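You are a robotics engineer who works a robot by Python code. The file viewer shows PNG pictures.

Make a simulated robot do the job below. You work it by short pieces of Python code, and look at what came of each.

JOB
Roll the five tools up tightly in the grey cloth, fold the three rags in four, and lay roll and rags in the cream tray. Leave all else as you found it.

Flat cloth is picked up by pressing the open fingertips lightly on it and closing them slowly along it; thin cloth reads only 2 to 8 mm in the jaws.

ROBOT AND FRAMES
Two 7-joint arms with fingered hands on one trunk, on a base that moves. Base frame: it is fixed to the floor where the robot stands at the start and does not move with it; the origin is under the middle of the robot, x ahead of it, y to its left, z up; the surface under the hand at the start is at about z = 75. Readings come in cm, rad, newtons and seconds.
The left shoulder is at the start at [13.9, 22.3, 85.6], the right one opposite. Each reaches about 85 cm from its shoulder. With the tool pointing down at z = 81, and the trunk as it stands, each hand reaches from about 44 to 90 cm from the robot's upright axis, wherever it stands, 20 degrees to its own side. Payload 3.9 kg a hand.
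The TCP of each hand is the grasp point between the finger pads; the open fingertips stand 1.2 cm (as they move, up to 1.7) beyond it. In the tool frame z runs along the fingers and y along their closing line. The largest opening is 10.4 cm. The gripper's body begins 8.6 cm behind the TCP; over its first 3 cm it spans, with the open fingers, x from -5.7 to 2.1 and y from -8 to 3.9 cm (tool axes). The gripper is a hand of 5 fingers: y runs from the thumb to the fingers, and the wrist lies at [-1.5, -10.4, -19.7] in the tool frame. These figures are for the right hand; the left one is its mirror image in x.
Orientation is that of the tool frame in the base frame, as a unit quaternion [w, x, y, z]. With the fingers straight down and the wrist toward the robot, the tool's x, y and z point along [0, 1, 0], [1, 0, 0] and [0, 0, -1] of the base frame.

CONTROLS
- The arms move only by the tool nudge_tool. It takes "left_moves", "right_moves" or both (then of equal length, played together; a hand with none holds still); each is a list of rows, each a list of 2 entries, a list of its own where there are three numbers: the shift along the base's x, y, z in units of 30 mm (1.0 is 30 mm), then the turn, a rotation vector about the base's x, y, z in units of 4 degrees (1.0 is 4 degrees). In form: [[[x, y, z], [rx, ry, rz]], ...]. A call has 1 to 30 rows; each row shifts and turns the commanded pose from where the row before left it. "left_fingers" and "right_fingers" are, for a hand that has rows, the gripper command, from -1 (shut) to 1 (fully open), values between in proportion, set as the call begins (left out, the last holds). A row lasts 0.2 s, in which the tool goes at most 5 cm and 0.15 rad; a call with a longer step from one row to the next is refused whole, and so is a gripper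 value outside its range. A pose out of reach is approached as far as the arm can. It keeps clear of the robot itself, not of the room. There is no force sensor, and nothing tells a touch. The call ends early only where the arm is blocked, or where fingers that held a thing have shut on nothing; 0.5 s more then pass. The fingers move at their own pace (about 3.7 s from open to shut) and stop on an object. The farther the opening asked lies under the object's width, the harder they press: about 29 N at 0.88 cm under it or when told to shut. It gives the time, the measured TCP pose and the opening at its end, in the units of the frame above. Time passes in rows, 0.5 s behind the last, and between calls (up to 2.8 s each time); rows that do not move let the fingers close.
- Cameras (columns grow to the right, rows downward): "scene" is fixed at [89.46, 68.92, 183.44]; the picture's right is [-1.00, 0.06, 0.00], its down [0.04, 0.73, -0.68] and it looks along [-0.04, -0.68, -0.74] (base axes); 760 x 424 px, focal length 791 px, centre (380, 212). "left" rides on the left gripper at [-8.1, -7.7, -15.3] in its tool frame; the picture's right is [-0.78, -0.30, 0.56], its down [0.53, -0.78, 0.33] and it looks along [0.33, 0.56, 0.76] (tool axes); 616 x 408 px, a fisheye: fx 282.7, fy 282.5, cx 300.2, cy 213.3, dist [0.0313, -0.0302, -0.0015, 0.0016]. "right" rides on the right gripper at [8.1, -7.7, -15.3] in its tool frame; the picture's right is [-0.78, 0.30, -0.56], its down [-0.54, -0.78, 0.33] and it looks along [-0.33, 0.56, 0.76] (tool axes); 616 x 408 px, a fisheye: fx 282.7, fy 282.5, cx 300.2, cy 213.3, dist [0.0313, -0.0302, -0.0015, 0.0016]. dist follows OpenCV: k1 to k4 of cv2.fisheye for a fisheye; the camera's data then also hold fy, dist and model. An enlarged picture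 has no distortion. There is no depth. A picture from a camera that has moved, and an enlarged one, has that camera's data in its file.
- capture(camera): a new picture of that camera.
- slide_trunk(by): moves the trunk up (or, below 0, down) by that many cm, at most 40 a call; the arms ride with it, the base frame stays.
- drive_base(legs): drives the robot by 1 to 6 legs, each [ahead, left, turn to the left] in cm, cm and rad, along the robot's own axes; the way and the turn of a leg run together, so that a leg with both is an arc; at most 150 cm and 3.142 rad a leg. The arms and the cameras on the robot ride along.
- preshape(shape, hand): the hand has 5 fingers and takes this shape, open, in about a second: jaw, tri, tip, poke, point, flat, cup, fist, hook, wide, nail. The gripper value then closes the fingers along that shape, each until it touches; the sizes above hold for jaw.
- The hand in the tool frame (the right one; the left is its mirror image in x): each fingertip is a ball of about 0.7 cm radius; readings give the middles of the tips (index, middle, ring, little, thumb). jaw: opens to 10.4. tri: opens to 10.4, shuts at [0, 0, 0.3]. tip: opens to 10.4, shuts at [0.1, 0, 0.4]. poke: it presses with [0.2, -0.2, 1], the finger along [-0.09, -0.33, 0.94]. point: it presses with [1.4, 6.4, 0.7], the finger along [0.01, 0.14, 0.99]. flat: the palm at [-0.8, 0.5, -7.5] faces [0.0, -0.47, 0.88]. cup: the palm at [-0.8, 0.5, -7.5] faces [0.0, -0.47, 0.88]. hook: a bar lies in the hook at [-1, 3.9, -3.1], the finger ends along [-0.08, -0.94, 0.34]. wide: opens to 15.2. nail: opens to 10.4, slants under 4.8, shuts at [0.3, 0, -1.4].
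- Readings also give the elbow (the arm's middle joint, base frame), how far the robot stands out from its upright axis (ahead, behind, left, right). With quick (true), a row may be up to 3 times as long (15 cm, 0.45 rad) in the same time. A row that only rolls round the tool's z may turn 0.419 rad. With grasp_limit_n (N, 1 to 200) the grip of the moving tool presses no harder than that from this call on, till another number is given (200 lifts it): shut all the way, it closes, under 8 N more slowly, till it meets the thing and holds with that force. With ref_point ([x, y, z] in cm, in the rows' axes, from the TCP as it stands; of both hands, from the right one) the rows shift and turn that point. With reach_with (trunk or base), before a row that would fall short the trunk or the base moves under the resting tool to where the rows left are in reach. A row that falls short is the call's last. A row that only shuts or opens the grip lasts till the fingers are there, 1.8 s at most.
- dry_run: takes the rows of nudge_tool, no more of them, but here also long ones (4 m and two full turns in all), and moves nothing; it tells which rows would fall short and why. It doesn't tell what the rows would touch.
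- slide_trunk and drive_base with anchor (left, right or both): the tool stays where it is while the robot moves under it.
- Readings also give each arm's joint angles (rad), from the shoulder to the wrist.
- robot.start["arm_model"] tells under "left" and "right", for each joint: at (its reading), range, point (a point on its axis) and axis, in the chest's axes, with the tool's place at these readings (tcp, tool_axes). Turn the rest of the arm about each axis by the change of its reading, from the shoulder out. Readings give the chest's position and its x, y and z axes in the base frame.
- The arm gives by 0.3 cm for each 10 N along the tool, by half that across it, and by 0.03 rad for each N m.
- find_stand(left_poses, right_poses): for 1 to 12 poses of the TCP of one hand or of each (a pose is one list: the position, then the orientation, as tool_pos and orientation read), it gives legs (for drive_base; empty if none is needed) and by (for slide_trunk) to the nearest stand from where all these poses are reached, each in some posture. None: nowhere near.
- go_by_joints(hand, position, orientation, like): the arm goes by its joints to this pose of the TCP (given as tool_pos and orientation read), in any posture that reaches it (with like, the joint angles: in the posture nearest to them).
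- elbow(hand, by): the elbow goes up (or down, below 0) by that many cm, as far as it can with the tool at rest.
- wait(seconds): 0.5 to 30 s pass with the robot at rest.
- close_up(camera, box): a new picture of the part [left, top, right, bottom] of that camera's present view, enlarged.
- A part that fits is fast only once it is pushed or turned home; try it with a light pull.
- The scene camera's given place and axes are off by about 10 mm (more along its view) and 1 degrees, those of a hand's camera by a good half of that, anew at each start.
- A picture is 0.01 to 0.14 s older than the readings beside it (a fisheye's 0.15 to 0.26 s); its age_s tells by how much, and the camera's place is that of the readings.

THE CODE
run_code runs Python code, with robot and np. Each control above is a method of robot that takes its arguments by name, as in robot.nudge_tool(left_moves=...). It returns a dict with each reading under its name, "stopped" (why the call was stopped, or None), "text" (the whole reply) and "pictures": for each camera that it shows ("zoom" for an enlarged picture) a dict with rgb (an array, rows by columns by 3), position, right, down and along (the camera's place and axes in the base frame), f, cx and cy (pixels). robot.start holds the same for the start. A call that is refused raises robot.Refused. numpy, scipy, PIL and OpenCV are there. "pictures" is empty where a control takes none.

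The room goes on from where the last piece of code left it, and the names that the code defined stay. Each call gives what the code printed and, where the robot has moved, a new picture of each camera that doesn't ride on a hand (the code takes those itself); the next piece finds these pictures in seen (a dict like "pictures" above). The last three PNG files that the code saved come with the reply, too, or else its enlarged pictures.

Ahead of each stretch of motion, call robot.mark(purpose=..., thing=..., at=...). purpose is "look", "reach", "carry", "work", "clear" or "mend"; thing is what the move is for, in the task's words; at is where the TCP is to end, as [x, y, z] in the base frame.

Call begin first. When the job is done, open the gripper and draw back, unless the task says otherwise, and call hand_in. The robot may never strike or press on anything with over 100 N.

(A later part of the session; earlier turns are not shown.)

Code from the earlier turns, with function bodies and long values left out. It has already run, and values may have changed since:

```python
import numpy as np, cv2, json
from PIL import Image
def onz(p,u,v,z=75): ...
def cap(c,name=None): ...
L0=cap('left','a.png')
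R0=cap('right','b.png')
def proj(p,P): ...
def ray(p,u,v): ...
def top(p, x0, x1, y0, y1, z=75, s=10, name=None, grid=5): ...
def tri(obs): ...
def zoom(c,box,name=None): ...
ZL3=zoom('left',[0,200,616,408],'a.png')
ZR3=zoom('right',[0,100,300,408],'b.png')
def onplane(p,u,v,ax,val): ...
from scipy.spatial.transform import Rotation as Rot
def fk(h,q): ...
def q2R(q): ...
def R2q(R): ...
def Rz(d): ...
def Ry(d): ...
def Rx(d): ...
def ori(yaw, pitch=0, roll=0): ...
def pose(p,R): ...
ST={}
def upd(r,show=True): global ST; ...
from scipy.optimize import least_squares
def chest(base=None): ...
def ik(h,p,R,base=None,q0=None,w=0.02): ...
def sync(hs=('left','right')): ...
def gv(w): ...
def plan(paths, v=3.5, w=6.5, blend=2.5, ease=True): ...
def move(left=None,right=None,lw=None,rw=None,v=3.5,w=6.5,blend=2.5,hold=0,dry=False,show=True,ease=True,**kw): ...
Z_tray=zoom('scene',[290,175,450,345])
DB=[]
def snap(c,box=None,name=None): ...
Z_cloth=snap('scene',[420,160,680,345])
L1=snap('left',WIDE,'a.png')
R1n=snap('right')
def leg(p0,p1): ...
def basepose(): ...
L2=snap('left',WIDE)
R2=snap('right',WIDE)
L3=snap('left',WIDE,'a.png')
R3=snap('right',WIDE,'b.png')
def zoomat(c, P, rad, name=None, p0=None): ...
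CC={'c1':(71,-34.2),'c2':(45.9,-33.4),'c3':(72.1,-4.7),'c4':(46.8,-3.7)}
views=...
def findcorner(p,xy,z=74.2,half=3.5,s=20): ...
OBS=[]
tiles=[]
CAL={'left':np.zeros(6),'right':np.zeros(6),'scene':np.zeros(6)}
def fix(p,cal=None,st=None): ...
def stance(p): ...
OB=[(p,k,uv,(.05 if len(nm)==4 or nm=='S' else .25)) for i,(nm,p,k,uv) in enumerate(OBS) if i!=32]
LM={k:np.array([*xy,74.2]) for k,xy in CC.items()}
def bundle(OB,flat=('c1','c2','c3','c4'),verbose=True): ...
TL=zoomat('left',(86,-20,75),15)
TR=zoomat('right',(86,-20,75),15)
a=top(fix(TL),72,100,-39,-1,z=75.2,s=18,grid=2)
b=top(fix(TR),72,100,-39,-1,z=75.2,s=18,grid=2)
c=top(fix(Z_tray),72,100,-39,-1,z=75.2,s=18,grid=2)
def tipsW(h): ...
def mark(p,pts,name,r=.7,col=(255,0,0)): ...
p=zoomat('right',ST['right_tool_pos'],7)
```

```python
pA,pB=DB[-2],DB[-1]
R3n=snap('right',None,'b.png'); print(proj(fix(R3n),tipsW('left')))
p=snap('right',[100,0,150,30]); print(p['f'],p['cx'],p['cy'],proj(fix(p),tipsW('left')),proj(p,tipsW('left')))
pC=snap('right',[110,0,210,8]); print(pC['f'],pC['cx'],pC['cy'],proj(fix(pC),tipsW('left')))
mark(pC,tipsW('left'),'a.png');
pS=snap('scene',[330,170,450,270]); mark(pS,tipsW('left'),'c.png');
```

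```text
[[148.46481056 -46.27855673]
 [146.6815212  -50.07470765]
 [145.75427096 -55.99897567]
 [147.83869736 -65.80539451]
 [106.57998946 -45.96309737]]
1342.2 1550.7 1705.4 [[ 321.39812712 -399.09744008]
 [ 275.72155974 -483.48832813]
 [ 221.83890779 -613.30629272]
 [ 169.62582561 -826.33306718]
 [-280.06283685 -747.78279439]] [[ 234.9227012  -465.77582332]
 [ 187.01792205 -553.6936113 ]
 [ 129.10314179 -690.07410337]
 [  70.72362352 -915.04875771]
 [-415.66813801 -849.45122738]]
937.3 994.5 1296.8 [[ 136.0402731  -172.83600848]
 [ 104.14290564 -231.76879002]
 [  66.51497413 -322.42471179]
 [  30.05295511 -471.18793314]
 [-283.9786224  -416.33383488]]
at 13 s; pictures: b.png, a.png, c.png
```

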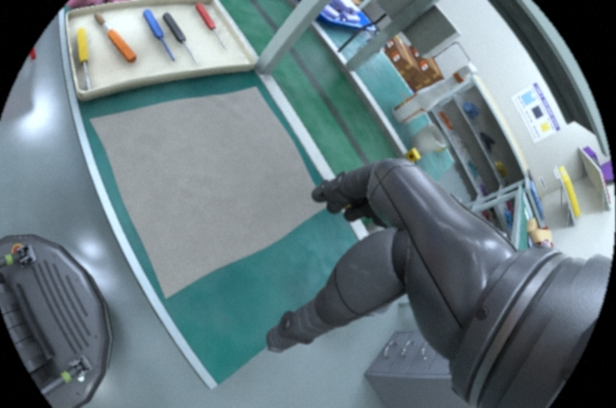

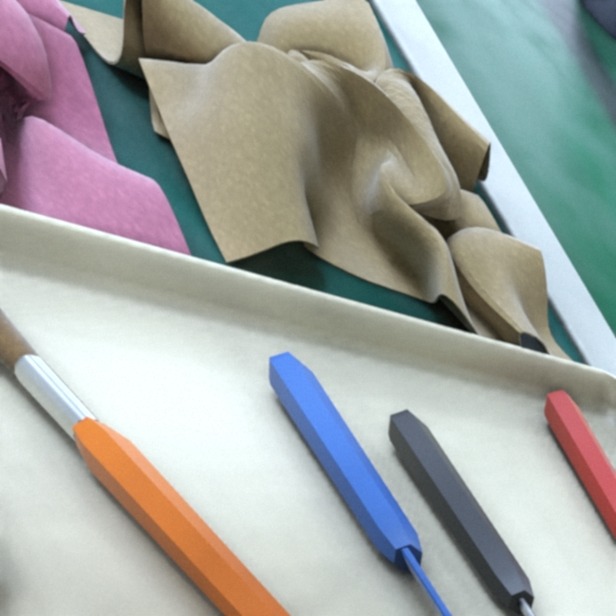

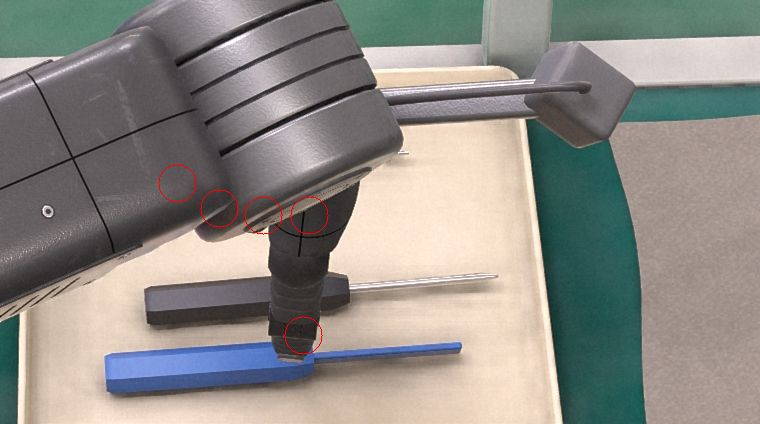

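```python
pD=DB[pA['id']-1]
KN=[]
tl=tipsW('left'); tr=tipsW('right')
KN+=[(pA,tl[0],(226,158),.08),(pA,tl[1],(163,194),.08),(pA,tl[2],(94,227),.08)]
KN+=[(pB,tr[0],(427,98),.08),(pB,tr[1],(456,117),.08),(pB,tr[2],(489,135),.08),(pB,tr[3],(542,145),.1)]
KN+=[(pS,tl[4],(293,343),.2),(pD,tl[4],(229,112),.2),(pD,(tl[0]+tl[1])/2,(344,166),.3)]
for k,a,b,c in [('red',(190,122),(499,402),(446,77)),('blk',(260,156),(467,416),(499,149)),('blu',(263,205),(436,406),(478,191))]:
    LM[k]=tri([(fix(TL),*a),(fix(pD),*b),(fix(Z_tray),*c)])[0]
    OB+=[(TL,k,a,.1),(pD,k,b,.12),(Z_tray,k,c,.08)]
def bundle(OB,flat=('c1','c2','c3','c4'),verbose=True,ztab=None):
    names=list(LM)
    def unpack(x): return {'left':x[:6],'right':x[6:12],'scene':x[12:18]},x[18:24].reshape(2,3),dict(zip(names,x[24:].reshape(-1,3)))
    ALL=list(OB)+list(KN); D=[]
    for p,k,uv,sg in ALL:
        d=ray(p,*uv); D.append(np.array([d@p['right'],d@p['down'],d@p['along']]))
    def f(x):
        cal,sts,lm=unpack(x); r=[]; cache={}
        for (p,k,uv,sg),dc in zip(ALL,D):
            if id(p) not in cache:
                s_=stance(p); cache[id(p)]=fix(p,cal,None if s_ is None else sts[s_])
            q=cache[id(p)]
            d=dc[0]*q['right']+dc[1]*q['down']+dc[2]*q['along']; e=(lm[k] if isinstance(k,str) else k)-q['position']
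            r.append(np.cross(e,d)/np.hypot(sg,.07 if p['cam']!='scene' else .02))
        for c in('left','right'): r+=[cal[c][:3]/.4,cal[c][3:]/.5]
        r+=[cal['scene'][:3]/1.2,cal['scene'][3:]/1.,(sts/[.7,.7,.4]).ravel()]
        zs=np.array([lm[k][2] for k in flat]); r.append((zs-zs.mean())/.02)
        if ztab: r.append([(zs.mean()-ztab)/.05])
        return np.concatenate(r)
    x0=np.r_[CAL['left'],CAL['right'],CAL['scene'],np.zeros(6),np.concatenate([LM[k] for k in names])]
    s=least_squares(f,x0,loss='soft_l1',f_scale=1.5); cal,sts,lm=unpack(s.x)
    sd=np.sqrt(np.diag(np.linalg.inv(s.jac.T@s.jac)))
    CAL.update({k:v.copy() for k,v in cal.items()}); LM.update({k:v.copy() for k,v in lm.items()})
    if verbose:
        for k in CAL: print(k,CAL[k].round(2))
        print('sd',sd[:18].round(2)); print('stances',sts.round(2))
        for i,k in enumerate(names): print(k,LM[k].round(2),sd[24+3*i:27+3*i].round(2))
        print('res',np.linalg.norm(s.fun[:3*len(ALL)].reshape(-1,3),axis=1).round(1))
bundle(OB)
mark(pD,tl,'b.png')
zz=LM['blu'][2]
a=top(fix(TL),72,100,-39,-1,z=zz,s=18,grid=2); b=top(fix(TR),72,100,-39,-1,z=zz,s=18,grid=2); c=top(fix(Z_tray),72,100,-39,-1,z=zz,s=18,grid=2)
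Image.fromarray(np.hstack([a,b,c])).save('a.png')
```

```text
left [-0.68 -0.38 -0.07  0.01  0.21  0.24]
right [ 0.37 -0.91 -0.39  0.01  0.49 -0.43]
scene [ 0.46 -0.38  0.29  0.16  0.54 -0.38]
sd [0.16 0.16 0.16 0.27 0.23 0.2  0.19 0.13 0.15 0.21 0.26 0.22 0.63 0.51
 0.57 0.24 0.25 0.22]
stances [[ 0.17 -0.21  0.12]
 [ 0.01 -0.19  0.04]]
c1 [ 70.06 -33.48  75.  ] [0.12 0.22 0.22]
c2 [ 44.9  -32.71  74.99] [0.13 0.24 0.22]
c3 [71.31 -4.33 75.  ] [0.1  0.13 0.22]
c4 [46.05 -3.55 75.  ] [0.11 0.16 0.22]
red [ 79.06 -31.35  75.76] [0.14 0.27 0.3 ]
blk [ 75.89 -23.58  76.3 ] [0.12 0.22 0.28]
blu [ 77.74 -19.92  76.11] [0.12 0.21 0.28]
res [0.8 0.5 0.5 0.2 0.3 0.6 0.1 0.6 0.6 0.4 0.3 0.4 0.8 0.2 0.3 0.3 0.3 0.5
 1.  0.5 0.5 0.5 0.3 0.2 0.4 0.3 0.9 0.5 0.6 0.3 0.3 0.9 0.5 0.2 0.5 0.2
 0.4 0.2 1.  0.4 0.5 0.6 0.3 0.2 0.5 0.2 0.4 0.5 0.4 0.4 0.7 0.2 0.4 0.1
 0.3 0.2 0.7 0.3 0.7 0.7 1.4 1.8 2. ]
at 13 s; pictures: b.png, a.png
```

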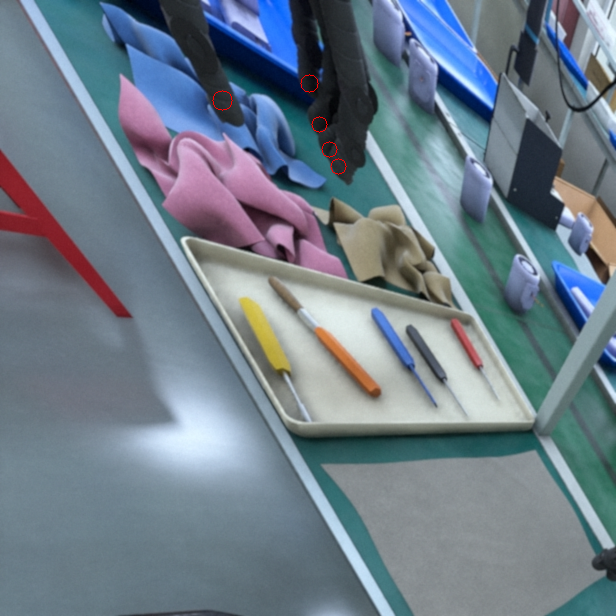

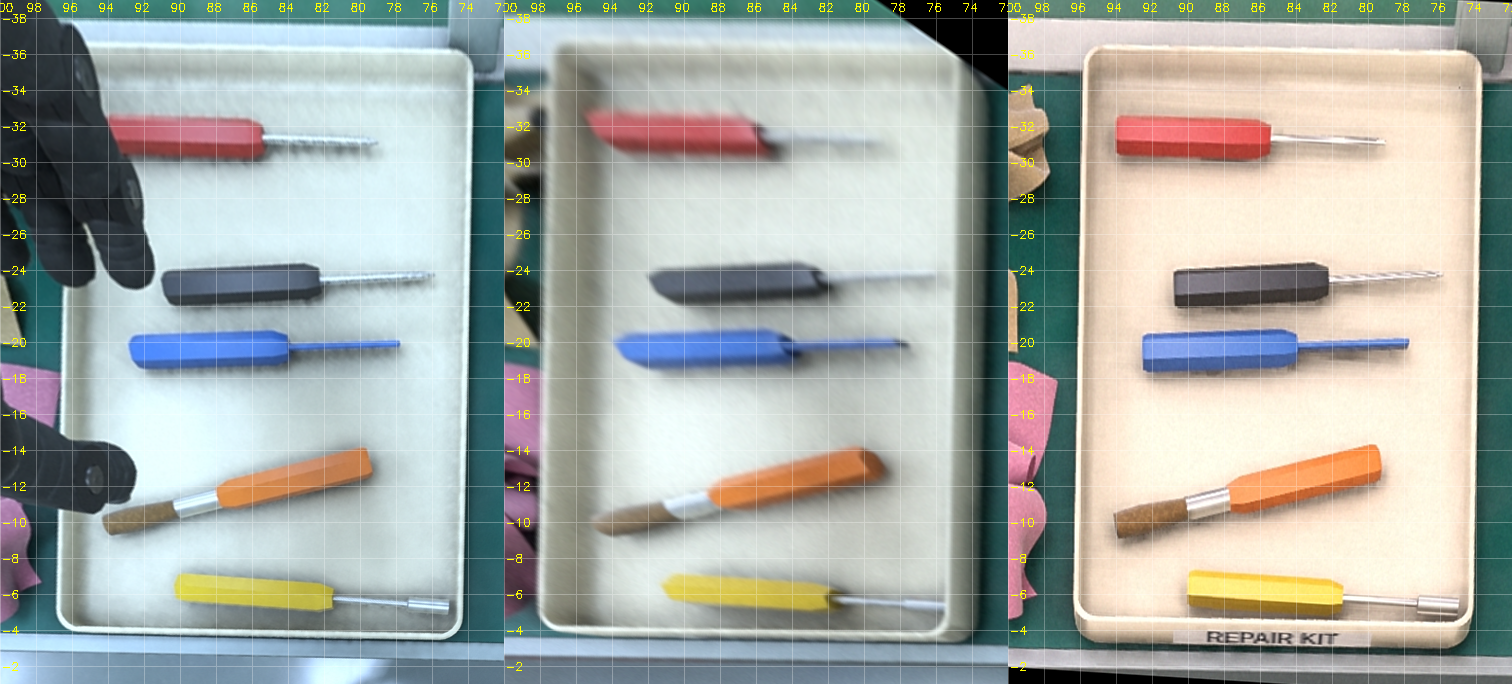

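```python
TOOL={'orange':((83.6,-12.5),13.3),'yellow':((85.75,-6.0),-3.2),'blue':((88.15,-19.65),2.0),'black':((86.4,-23.2),3.0),'red':((89.6,-31.4),-1.6)}
robot.mark(purpose='reach',thing='orange brush',at=[83.6,-12.5,76.5])
move(left=[((83.6,-12.5,80),ori(-76.7))],lw=3.8)
p=zoomat('left',(85,-12,76),9); mark(p,tipsW('left'),'b.png'); L4=p
R4=zoomat('right',(85,-12,77),7); mark(R4,tipsW('left'),'c.png')
top(fix(L4),72,100,-26,-1,z=76.1,s=24,grid=2,name='a.png'); print(ST['left_fingertips'])
```

```text
t 14.5 left [83.51, -12.48, 79.94] err [-0.09  0.02 -0.06] [-0.1 -0.2 -0.2] w 3.86 q [ 1.6  1.1 -2.   2.2  0.6 -1.2  1.7] el [108.1, 10.1, 110.6]
[[-0.61, 2.58, 0.39], [1.12, 2.67, 0.43], [2.73, 2.71, -0.02], [4.21, 2.9, -1.25], [0.0, -2.66, 0.28]]
at 15 s; pictures: scene, b.png, c.png, a.png
```

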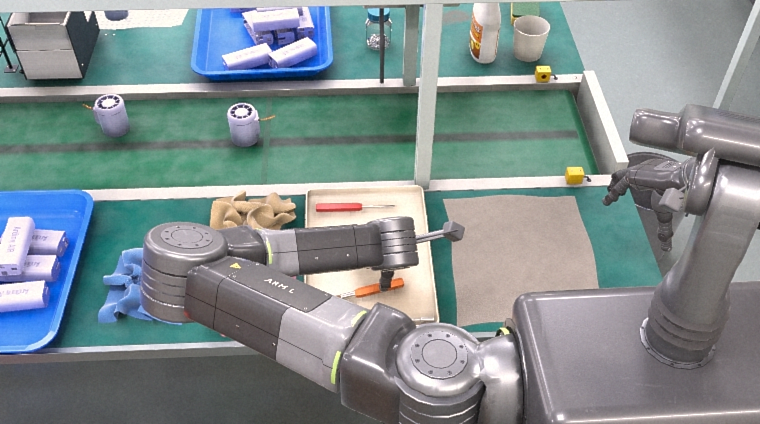

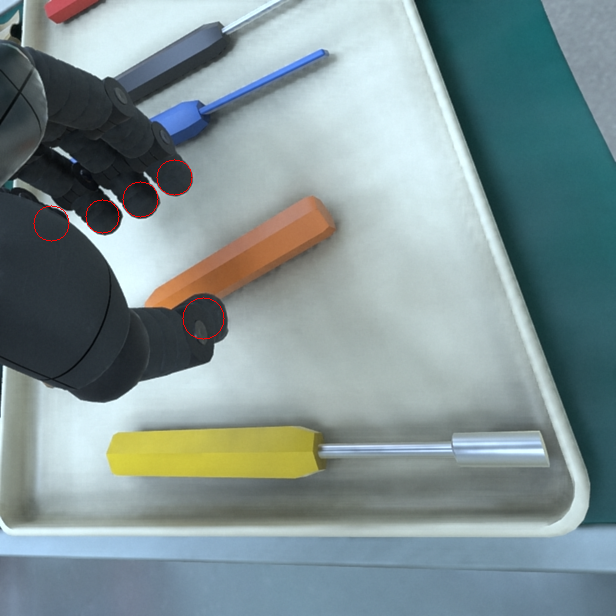

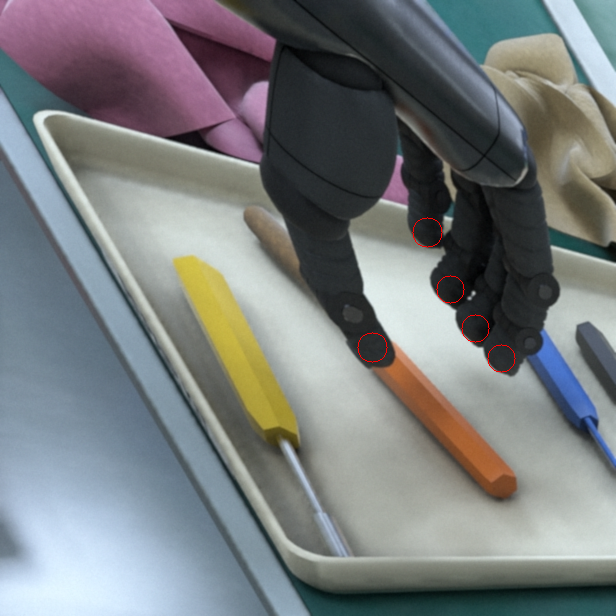

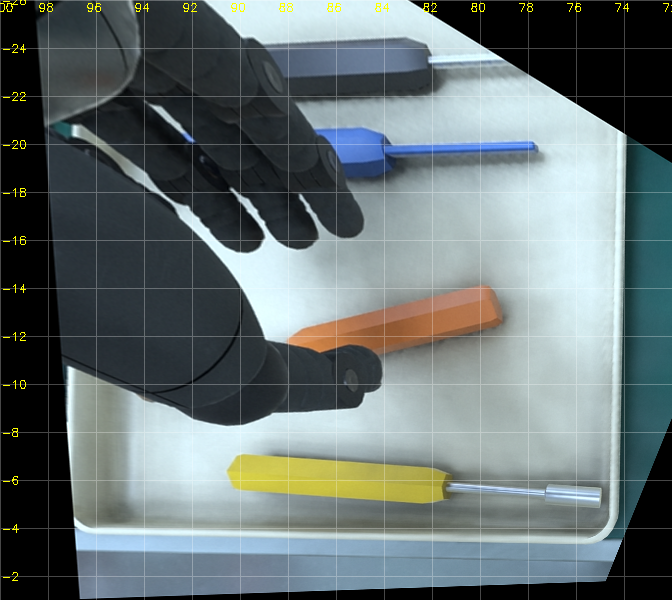

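```python
move(left=[((83.6,-12.5,76.45),None)],v=1.5)
move(left=[(None,None)],lw=0,hold=1,grasp_limit_n=12)
print(ST['left_fingertips'])
p=zoomat('left',(84,-12.5,76),5,'b.png'); R4=zoomat('right',(84,-12.5,77),5,'c.png')
```

```text
t 15.8 left [83.52, -12.5, 76.59] err [-0.08  0.    0.14] [-0.2 -0.3 -0.3] w 3.87 q [ 1.5  1.  -2.   2.1  0.5 -1.2  1.7] el [107.6, 9.6, 108.9]
t 17.8 left [83.49, -12.58, 76.63] err [-0.11 -0.08  0.18] [-0.3 -0.2 -0.3] w 1.04 q [ 1.5  1.  -2.   2.1  0.5 -1.2  1.7] el [107.6, 9.6, 108.9]
[[-0.66, 1.16, 0.42], [1.11, 1.15, 0.32], [2.78, 0.91, 0.01], [4.22, 0.74, -1.23], [0.07, -1.67, 0.17]]
at 18 s; pictures: scene, b.png, c.png
```

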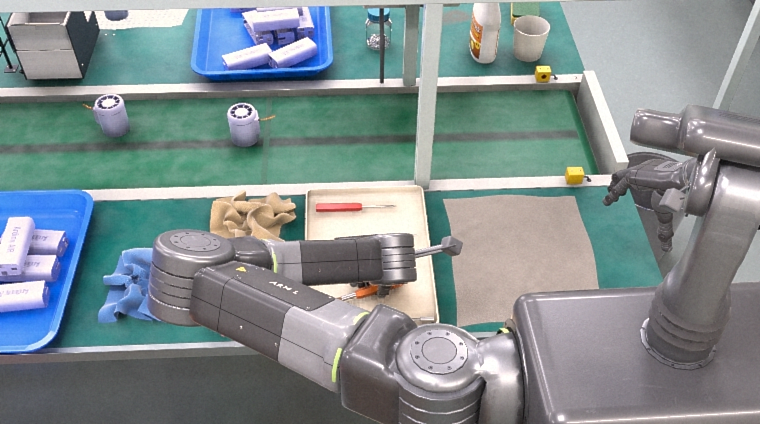

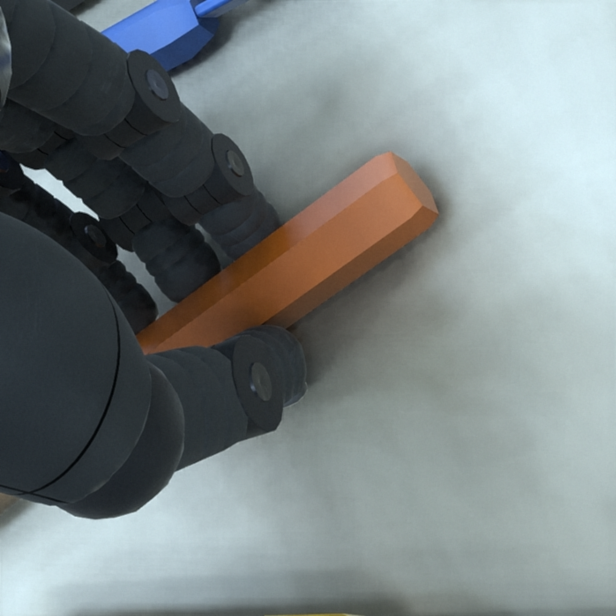

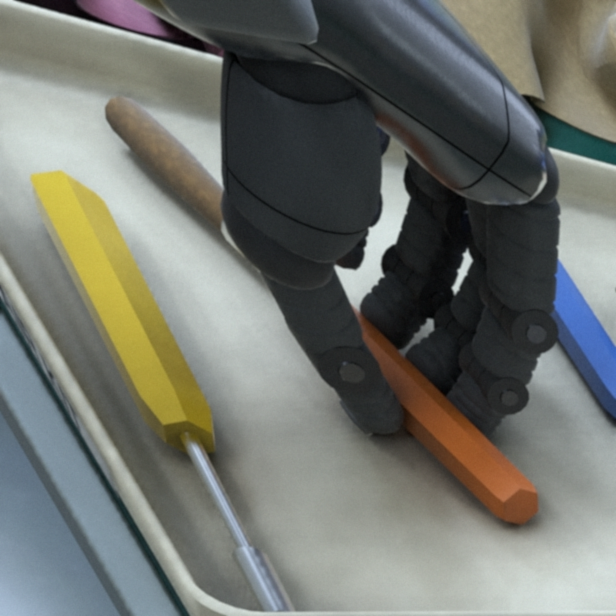

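```python
robot.mark(purpose='carry',thing='orange brush',at=[57.2,-15.0,76.6])
move(left=[((83,-12.6,82),ori(-78)),((58,-15.0,81.5),ori(-92,12)),((57.2,-15.0,76.65),ori(-92,12))],v=[2.5,4,2])
p=zoomat('left',(58,-15,76),9,'b.png'); R4=zoomat('right',(58,-15,76),7,'c.png')
top(fix(p),44,74,-30,-1,z=75.9,s=22,grid=2,name='a.png'); print(ST['left_fingertips'])
```

```text
t 21.3 left [57.15, -14.99, 76.63] err [-0.05  0.01 -0.02] [-0.3 -0.1 -0.1] w 0.82 q [ 1.4  0.3 -2.   1.9  0.3 -1.4  1.9] el [87.4, -3.2, 104.5]
[[-0.66, 1.12, 0.45], [1.07, 1.0, 0.49], [2.77, 0.72, 0.06], [4.19, 0.61, -1.3], [-0.08, -1.55, 0.31]]
at 21 s; pictures: scene, b.png, c.png, a.png
```

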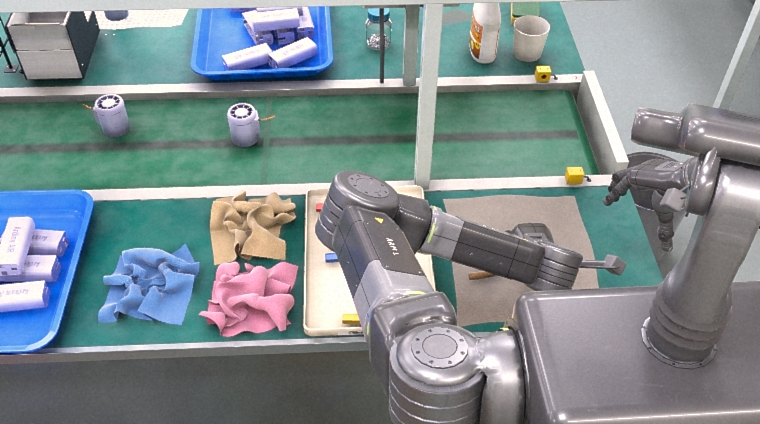

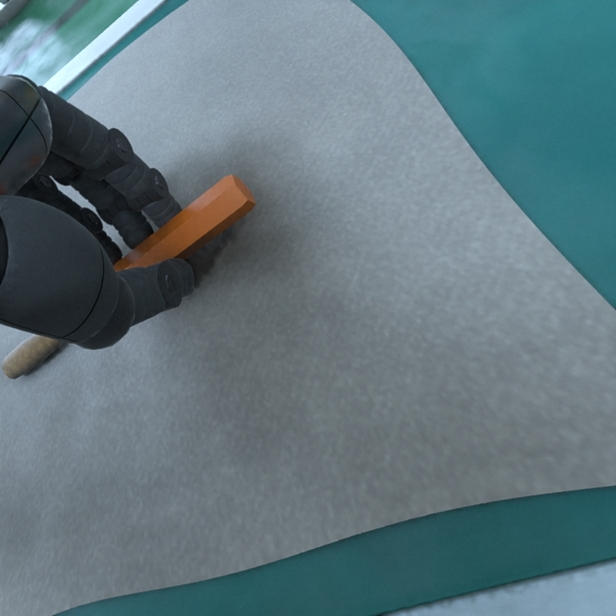

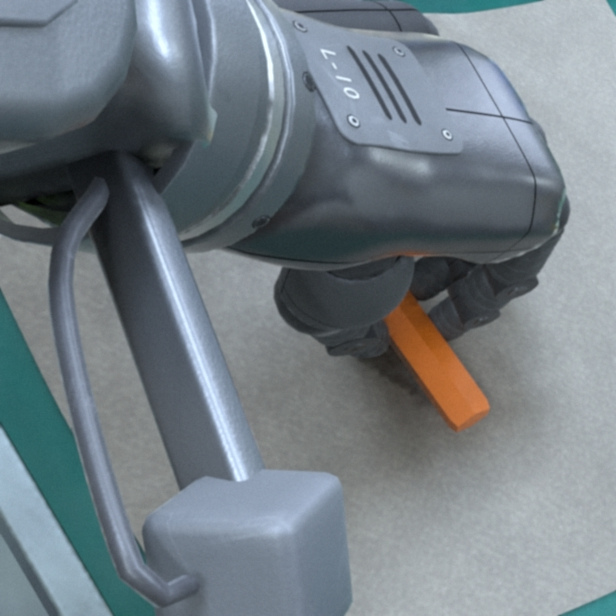

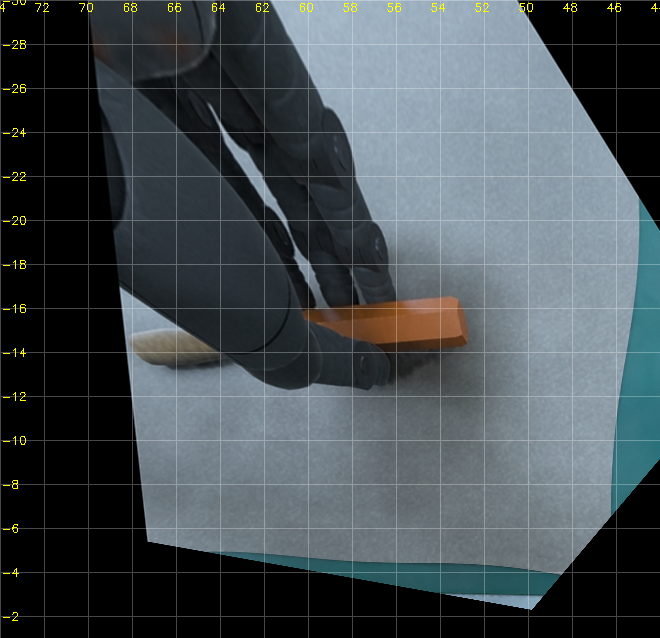

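```python
print(tri([(fix(p),243,191),(fix(R4),474,417)]), onz(fix(p),10,369,75.7))
move(left=[((57.2,-15.0,76.45),ori(-98,12))],v=1)
robot.mark(purpose='clear',thing='orange brush',at=[60,-14,82])
move(left=[(None,None)],lw=2.6,hold=0)
p=zoomat('left',(58,-15,76),9); top(fix(p),44,74,-30,-1,z=75.9,s=22,grid=2,name='a.png'); print(ST['left_fingertips'])
```

```text
(array([ 53.01423315, -15.44793226,  75.72727906]), [0.07, 0.07]) [ 67.74922922 -14.2068844   75.7       ]
t 21.9 left [57.12, -14.97, 76.6] err [-0.08  0.03  0.15] [-0.3 -0.   0. ] w 0.82 q [ 1.4  0.3 -2.   1.9  0.3 -1.3  1.9] el [88.7, -3.0, 105.1]
t 23.2 left [57.15, -15.06, 76.61] err [-0.05 -0.06  0.16] [-0.3 -0.   0. ] w 2.86 q [ 1.5  0.3 -2.   1.9  0.3 -1.3  1.9] el [88.7, -3.0, 105.1]
[[-0.66, 2.04, 0.39], [1.08, 1.96, 0.41], [2.71, 2.11, -0.02], [4.28, 2.21, -1.17], [-0.01, -1.95, 0.23]]
at 23 s; pictures: scene, a.png
```

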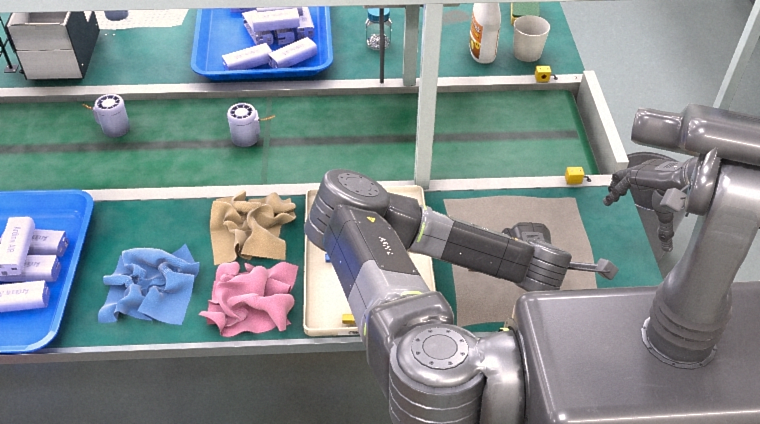

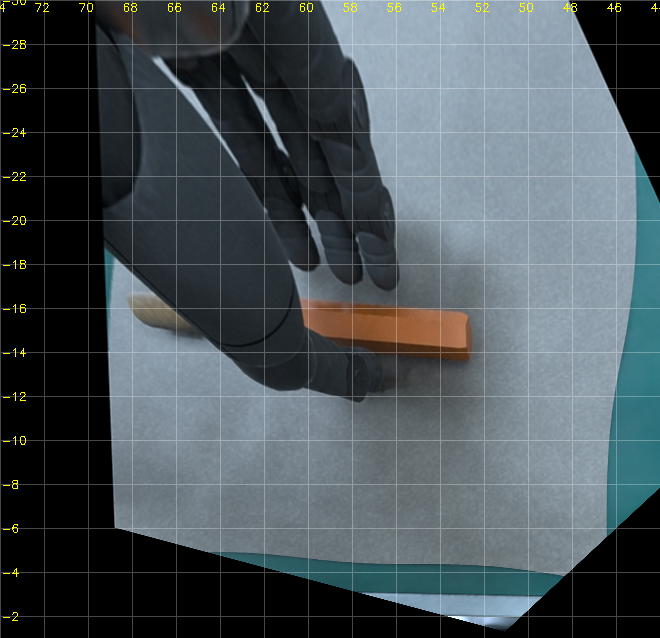

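```python
robot.mark(purpose='reach',thing='yellow nut driver',at=[84.5,-8.4,76.6])
move(left=[((57.6,-14.8,81.5),ori(-96,8)),((82,-7.4,82),ori(-93,-10)),((84.5,-7.2,79.2),ori(-93,-10))],v=[2.5,4,2],lw=3.3)
p=zoomat('left',(84.5,-6.5,76),6); mark(p,tipsW('left'),'b.png'); R4=zoomat('right',(84.5,-6.5,77),5); mark(R4,tipsW('left'),'c.png'); print(tipsW('left').round(2))
```

```text
t 26.7 left [84.43, -7.18, 79.14] err [-0.07  0.02 -0.06] [-0.2  0.2 -0.2] w 3.29 q [ 1.7  1.2 -2.1  2.2  0.8 -1.   1.3] el [110.4, 14.3, 111.6]
[[ 83.74  -9.38  78.26]
 [ 85.41  -9.47  78.31]
 [ 86.93  -9.65  78.76]
 [ 88.57 -10.19  79.84]
 [ 84.57  -4.61  79.25]]
at 27 s; pictures: scene, b.png, c.png
```

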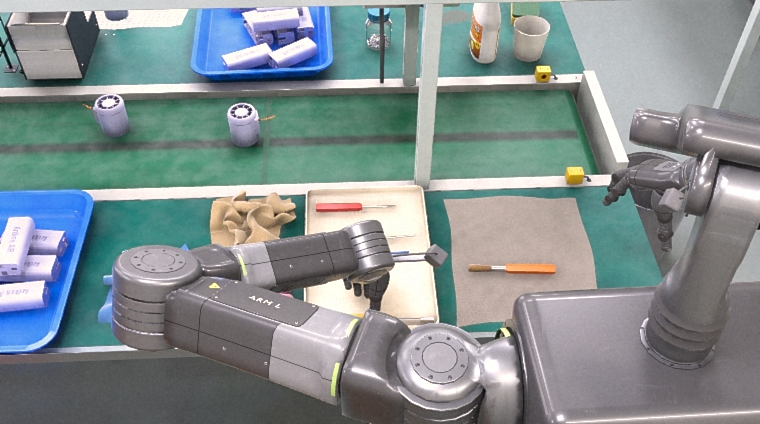

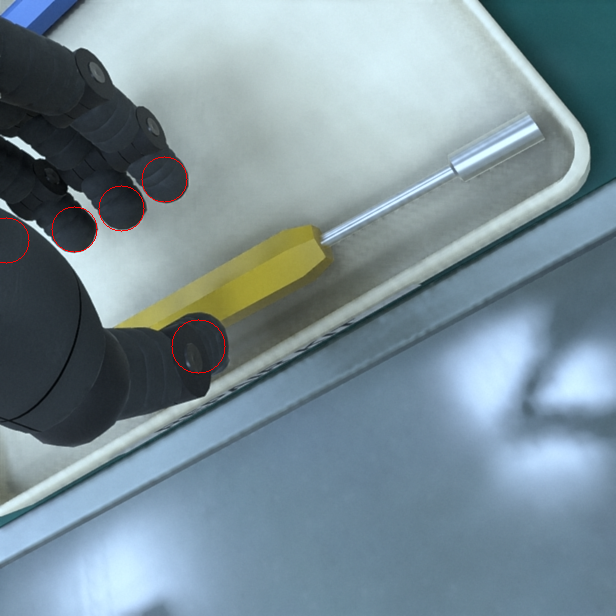

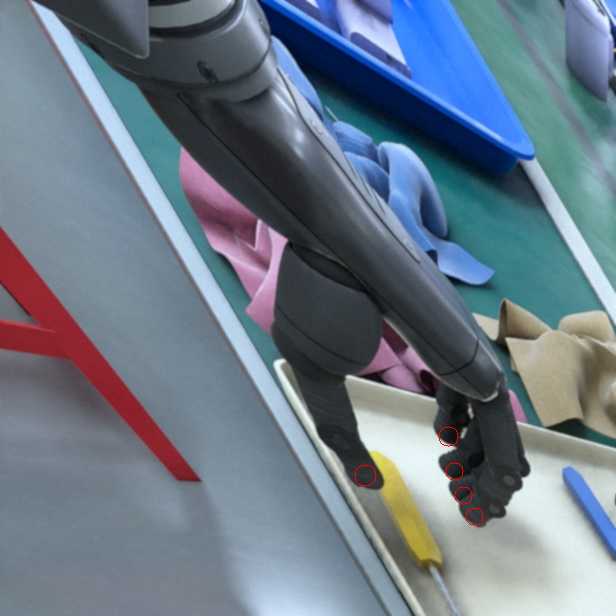

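```python
move(left=[((84.5,-7.3,77.6),ori(-93,-10)),((84.5,-8.1,76.9),ori(-93,-4)),((84.5,-8.5,76.6),ori(-93,0))],v=.8,w=4,blend=.3)
move(left=[(None,None)],lw=0,hold=0)
print(ST['left_fingertips'])
p=zoomat('left',(83,-8,76),7,'b.png'); R4=zoomat('right',(84,-8,77),5,'c.png')
Sx=snap('scene',[440,200,620,330]); top(fix(Sx),44,74,-30,-1,z=75.8,s=22,grid=2,name='a.png');
```

```text
t 28.8 left [84.44, -8.45, 76.63] err [-0.06  0.05  0.03] [-0.  -0.1  0.1] w 3.3 q [ 1.5  1.2 -2.   2.2  0.4 -1.   1.5] el [110.5, 14.7, 109.6]
t 30.6 left [84.46, -8.45, 76.62] err [-0.04  0.05  0.02] [-0.1 -0.2  0.1] w 1.19 q [ 1.5  1.2 -2.   2.2  0.4 -1.   1.5] el [110.5, 14.8, 109.6]
[[-0.6, 1.24, 0.39], [1.02, 1.15, 0.37], [2.82, 0.76, 0.12], [4.33, 0.99, -1.21], [-0.05, -1.39, 0.31]]
at 31 s; pictures: scene, b.png, c.png, a.png
```

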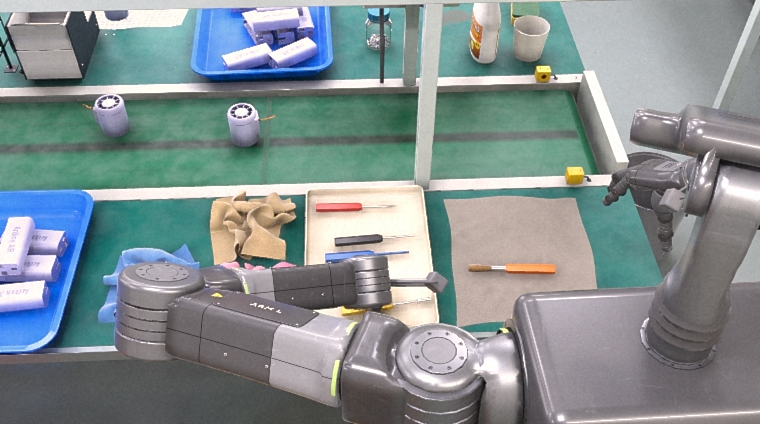

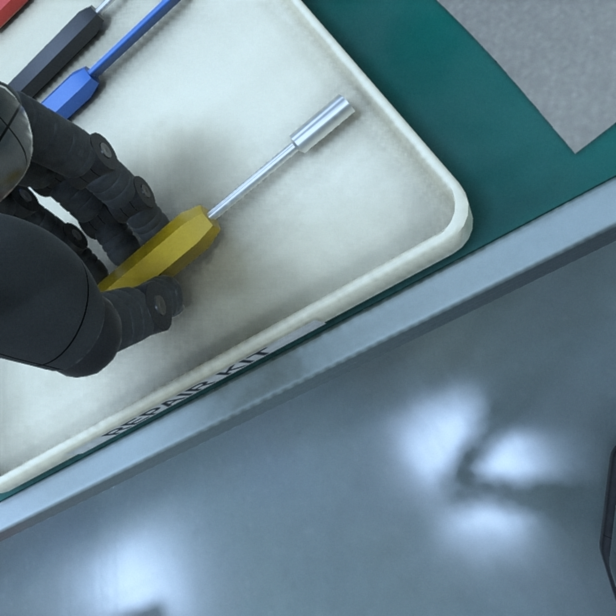

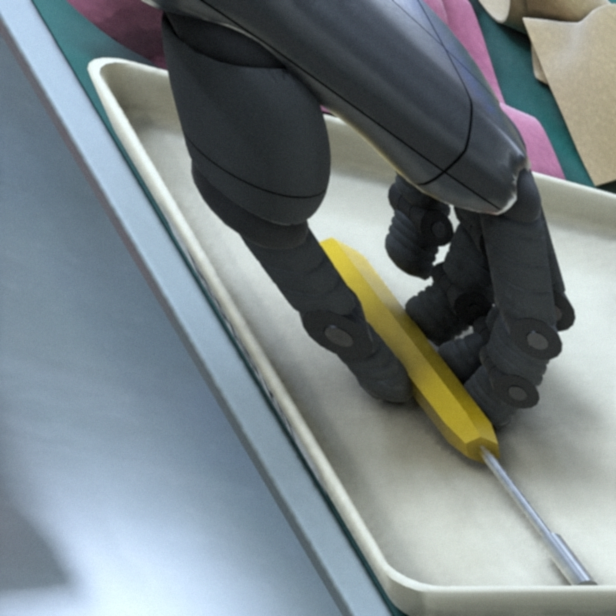

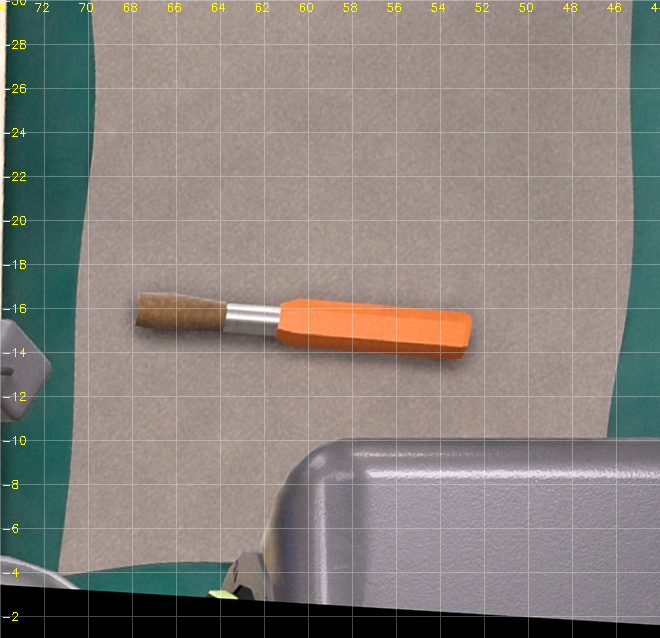

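```python
A=onz(fix(p),347,105,76.2); B=onz(fix(p),211,215,76.2); print(A,B,np.degrees(np.arctan2(*(B-A)[1::-1])))
robot.mark(purpose='carry',thing='yellow nut driver',at=[58.8,-18.4,76.65])
move(left=[((84.2,-8.8,82),ori(-94)),((60,-18.3,81.5),ori(-102,-12)),((58.8,-18.4,77.6),ori(-102,-12))],v=[2.5,4,2])
p=zoomat('left',(57,-17,76),8,'b.png'); R4=zoomat('right',(56,-17,76),8,'c.png')
top(fix(p),44,74,-30,-1,z=77,s=22,grid=2,name='a.png'); print(ST['left_fingertips'])
```

```text
[75.17356877 -9.22992119 76.2       ] [81.38799905 -8.75420851 76.2       ] 4.377436774251227
t 34.0 left [58.71, -18.36, 77.57] err [-0.09  0.04 -0.03] [-0.4 -0.1  0.2] w 1.0 q [ 1.6  0.3 -1.9  1.6  1.  -1.1  1.3] el [88.6, -3.7, 109.5]
[[-0.6, 1.24, 0.39], [1.02, 1.15, 0.37], [2.82, 0.76, 0.12], [4.33, 0.99, -1.21], [0.01, -1.46, 0.31]]
at 34 s; pictures: scene, b.png, c.png, a.png
```

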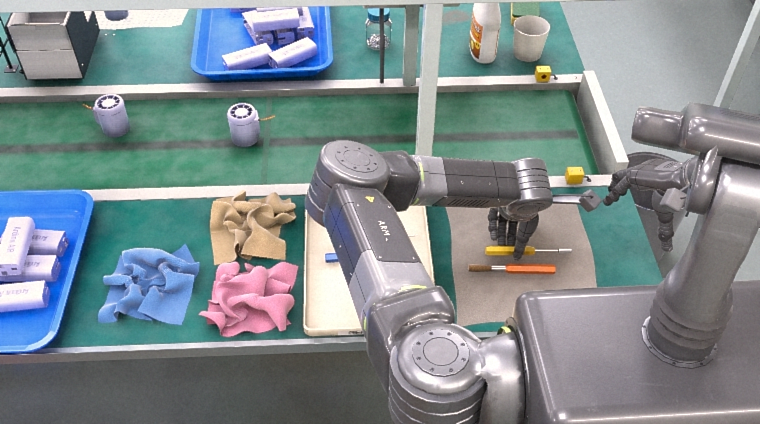

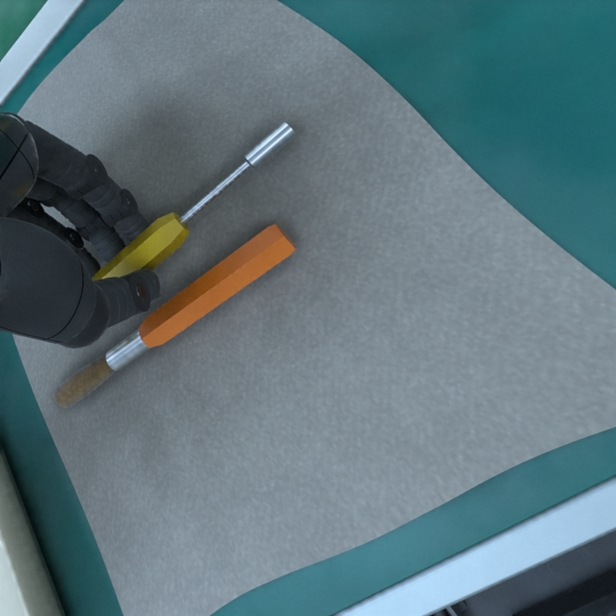

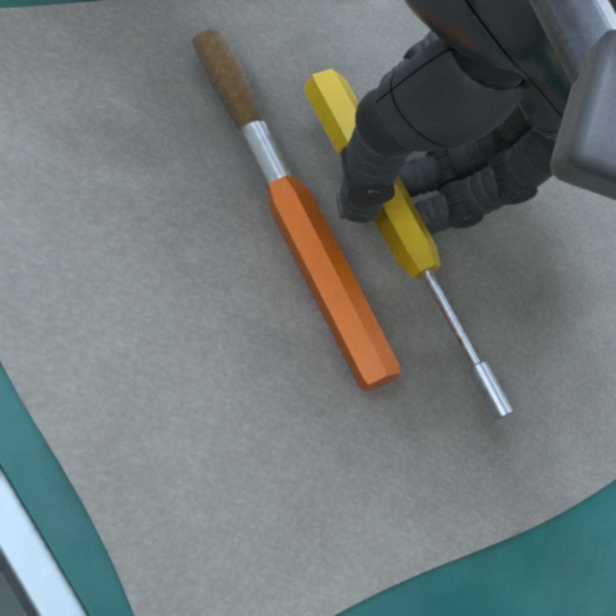

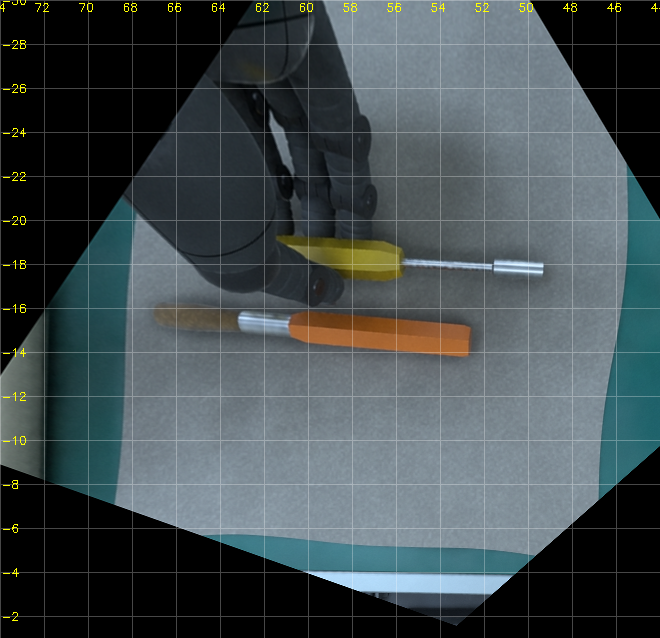

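```python
move(left=[((58.8,-18.5,76.65),None)],v=1)
robot.mark(purpose='clear',thing='yellow nut driver',at=[60,-18.5,81.5])
move(left=[(None,None)],lw=2.2)
robot.mark(purpose='reach',thing='blue tool',at=[87,-19.3,76.6])
move(left=[((59.2,-18.4,81.5),ori(-99,-9)),((85,-19.3,81.5),ori(-88,0)),((87,-19.25,78.6),ori(-88,0))],v=[2.5,4,2])
p=zoomat('left',(86,-20,76),6); mark(p,tipsW('left'),'b.png'); R4=zoomat('right',(86,-20,77),5); mark(R4,tipsW('left'),'c.png'); print(tipsW('left').round(2))
Sx=snap('scene',[440,200,620,330]); top(fix(Sx),44,74,-30,-1,z=75.8,s=22,grid=2,name='a.png');
```

```text
t 34.5 left [58.76, -18.4, 76.65] err [-0.04  0.1   0.  ] [-0.4 -0.1  0.2] w 0.99 q [ 1.6  0.3 -1.9  1.6  1.  -1.1  1.3] el [88.5, -3.7, 108.9]
t 35.8 left [58.79, -18.4, 76.65] err [-0.01  0.1   0.  ] [-0.4 -0.1  0.2] w 1.99 q [ 1.6  0.3 -1.9  1.6  1.  -1.1  1.3] el [88.5, -3.7, 108.9]
t 39.5 left [86.94, -19.17, 78.56] err [-0.06  0.08 -0.04] [ 0.1 -0.2 -0.1] w 2.0 q [ 1.6  1.1 -2.   1.9  0.7 -0.9  1.3] el [108.1, 10.1, 111.1]
[[ 86.32 -21.05  78.14]
 [ 88.09 -21.07  78.14]
 [ 89.73 -20.92  78.48]
 [ 91.3  -21.08  79.65]
 [ 86.9  -17.31  78.17]]
at 40 s; pictures: scene, b.png, c.png, a.png
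```

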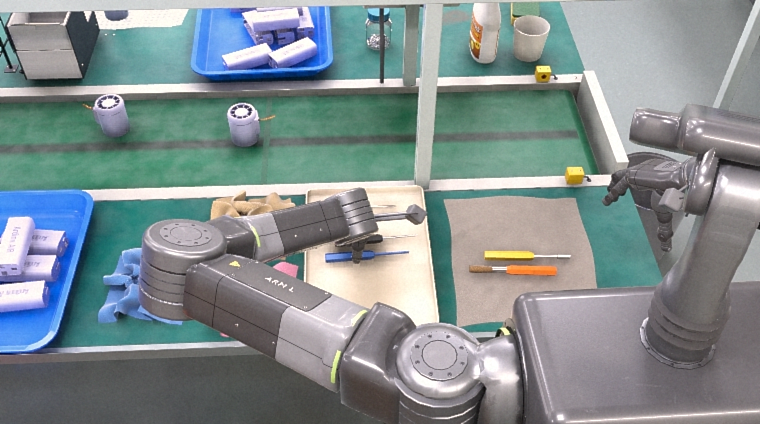

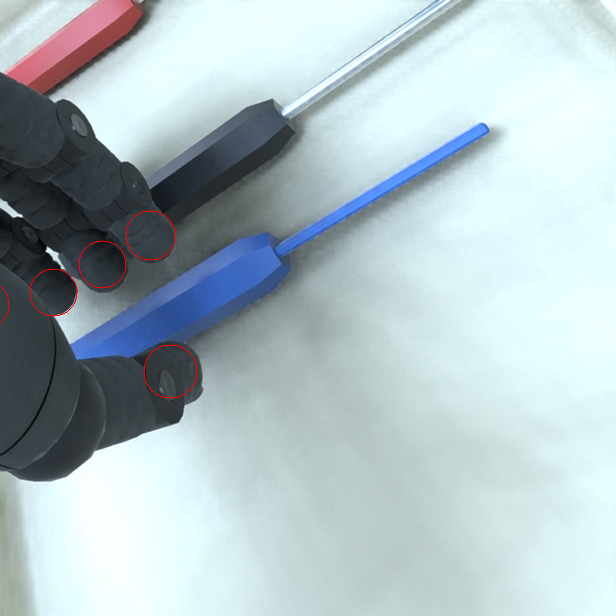

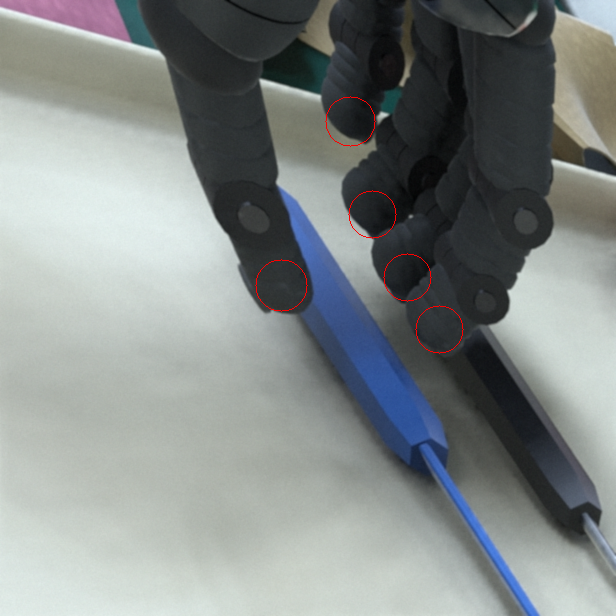

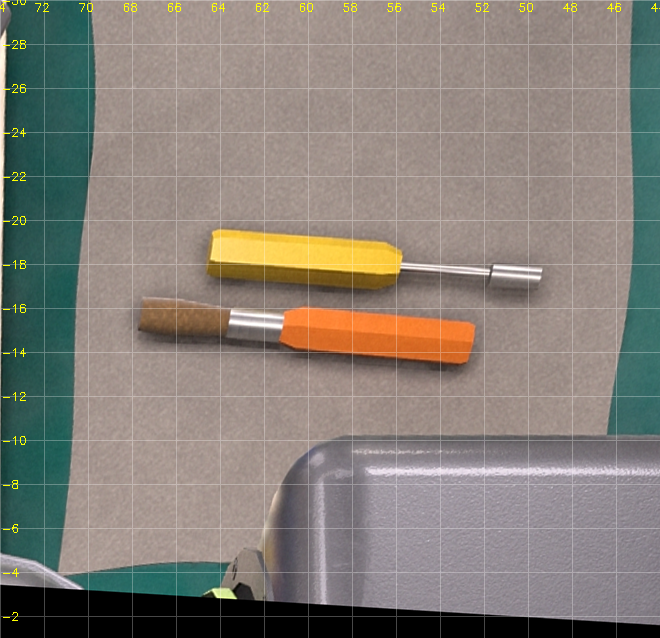

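```python
def pick_close(P):
    move(left=[(P,None)],v=1.2)
    move(left=[(None,None)],lw=0)
    print(ST['left_fingertips'])
pick_close((87,-19.55,76.58))
p=zoomat('left',(85,-20,76),6,'b.png'); R4=zoomat('right',(86,-20,77),5,'c.png')
top(fix(p),72,96,-34,-12,z=76.2,s=24,grid=2,name='a.png');
```

```text
t 40.4 left [86.94, -19.55, 77.08] err [-0.06  0.    0.5 ] [-0.7 -0.5  0.1] w 2.01 q [ 1.6  1.  -2.   1.9  0.7 -0.8  1.3] el [107.8, 9.7, 110.2]
t 41.5 left [86.93, -19.52, 76.87] err [-0.07  0.03  0.29] [-0.2 -0.3 -0.1] w 1.11 q [ 1.6  1.  -2.   1.9  0.7 -0.8  1.3] el [107.7, 9.6, 110.2]
[[-0.61, 1.28, 0.35], [1.11, 1.22, 0.39], [2.7, 1.1, -0.01], [4.28, 1.02, -1.16], [0.07, -1.3, 0.23]]
at 42 s; pictures: scene, b.png, c.png, a.png
```

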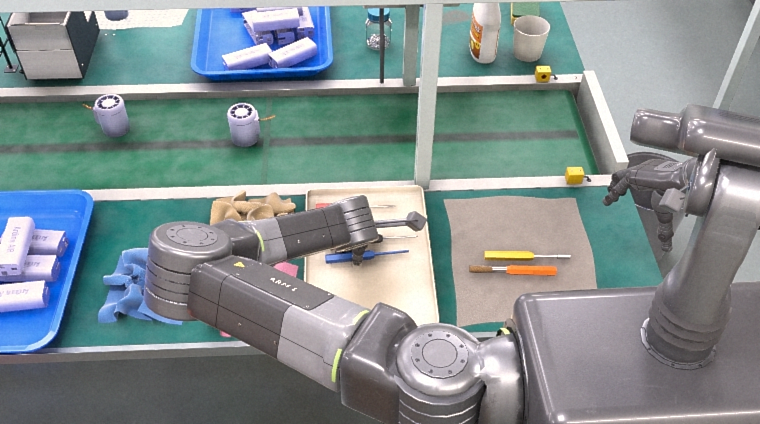

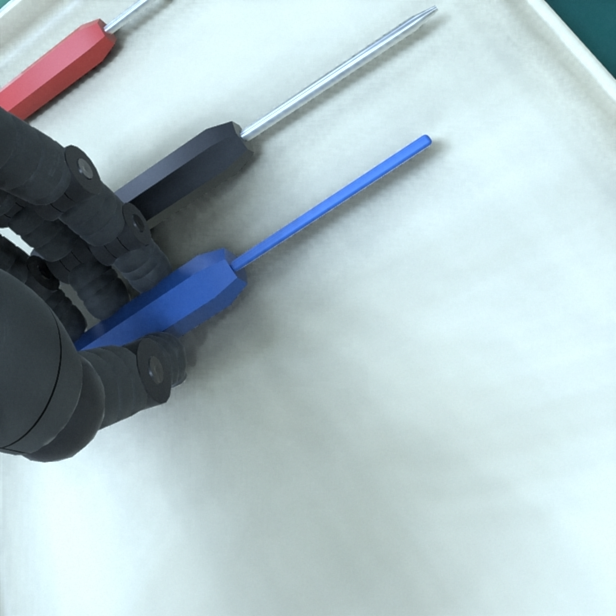

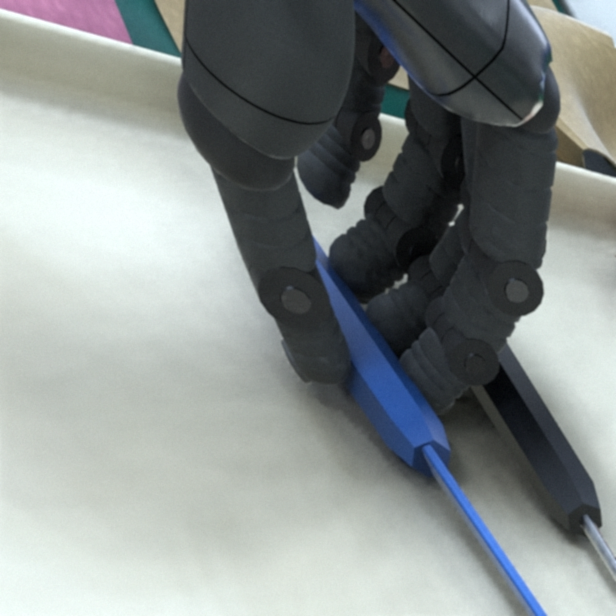

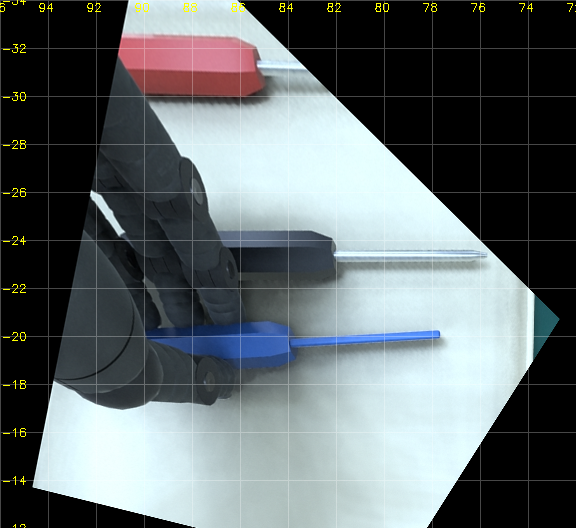

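```python
robot.mark(purpose='carry',thing='blue tool',at=[58.8,-16.5,78.1])
move(left=[((86.8,-19.3,82),None),((60,-16.6,82),ori(-97,0)),((58.8,-16.55,78.6),ori(-97,0))],v=[2.5,4,2])
p=zoomat('left',(57,-17,76),7,'b.png'); R4=zoomat('right',(57,-17,77),6,'c.png')
top(fix(p),44,74,-30,-1,z=78.1,s=22,grid=2,name='a.png'); print(ST['left_fingertips'])
```

```text
t 44.6 left [58.7, -16.43, 78.55] err [-0.1   0.12 -0.05] [ 0.1 -0.1 -0.1] w 0.92 q [ 1.6  0.4 -1.9  1.8  0.7 -1.2  1.6] el [90.0, -3.3, 108.4]
[[-0.56, 1.37, 0.39], [1.11, 1.22, 0.39], [2.7, 1.1, -0.01], [4.28, 1.02, -1.16], [0.07, -1.3, 0.23]]
at 45 s; pictures: scene, b.png, c.png, a.png
```

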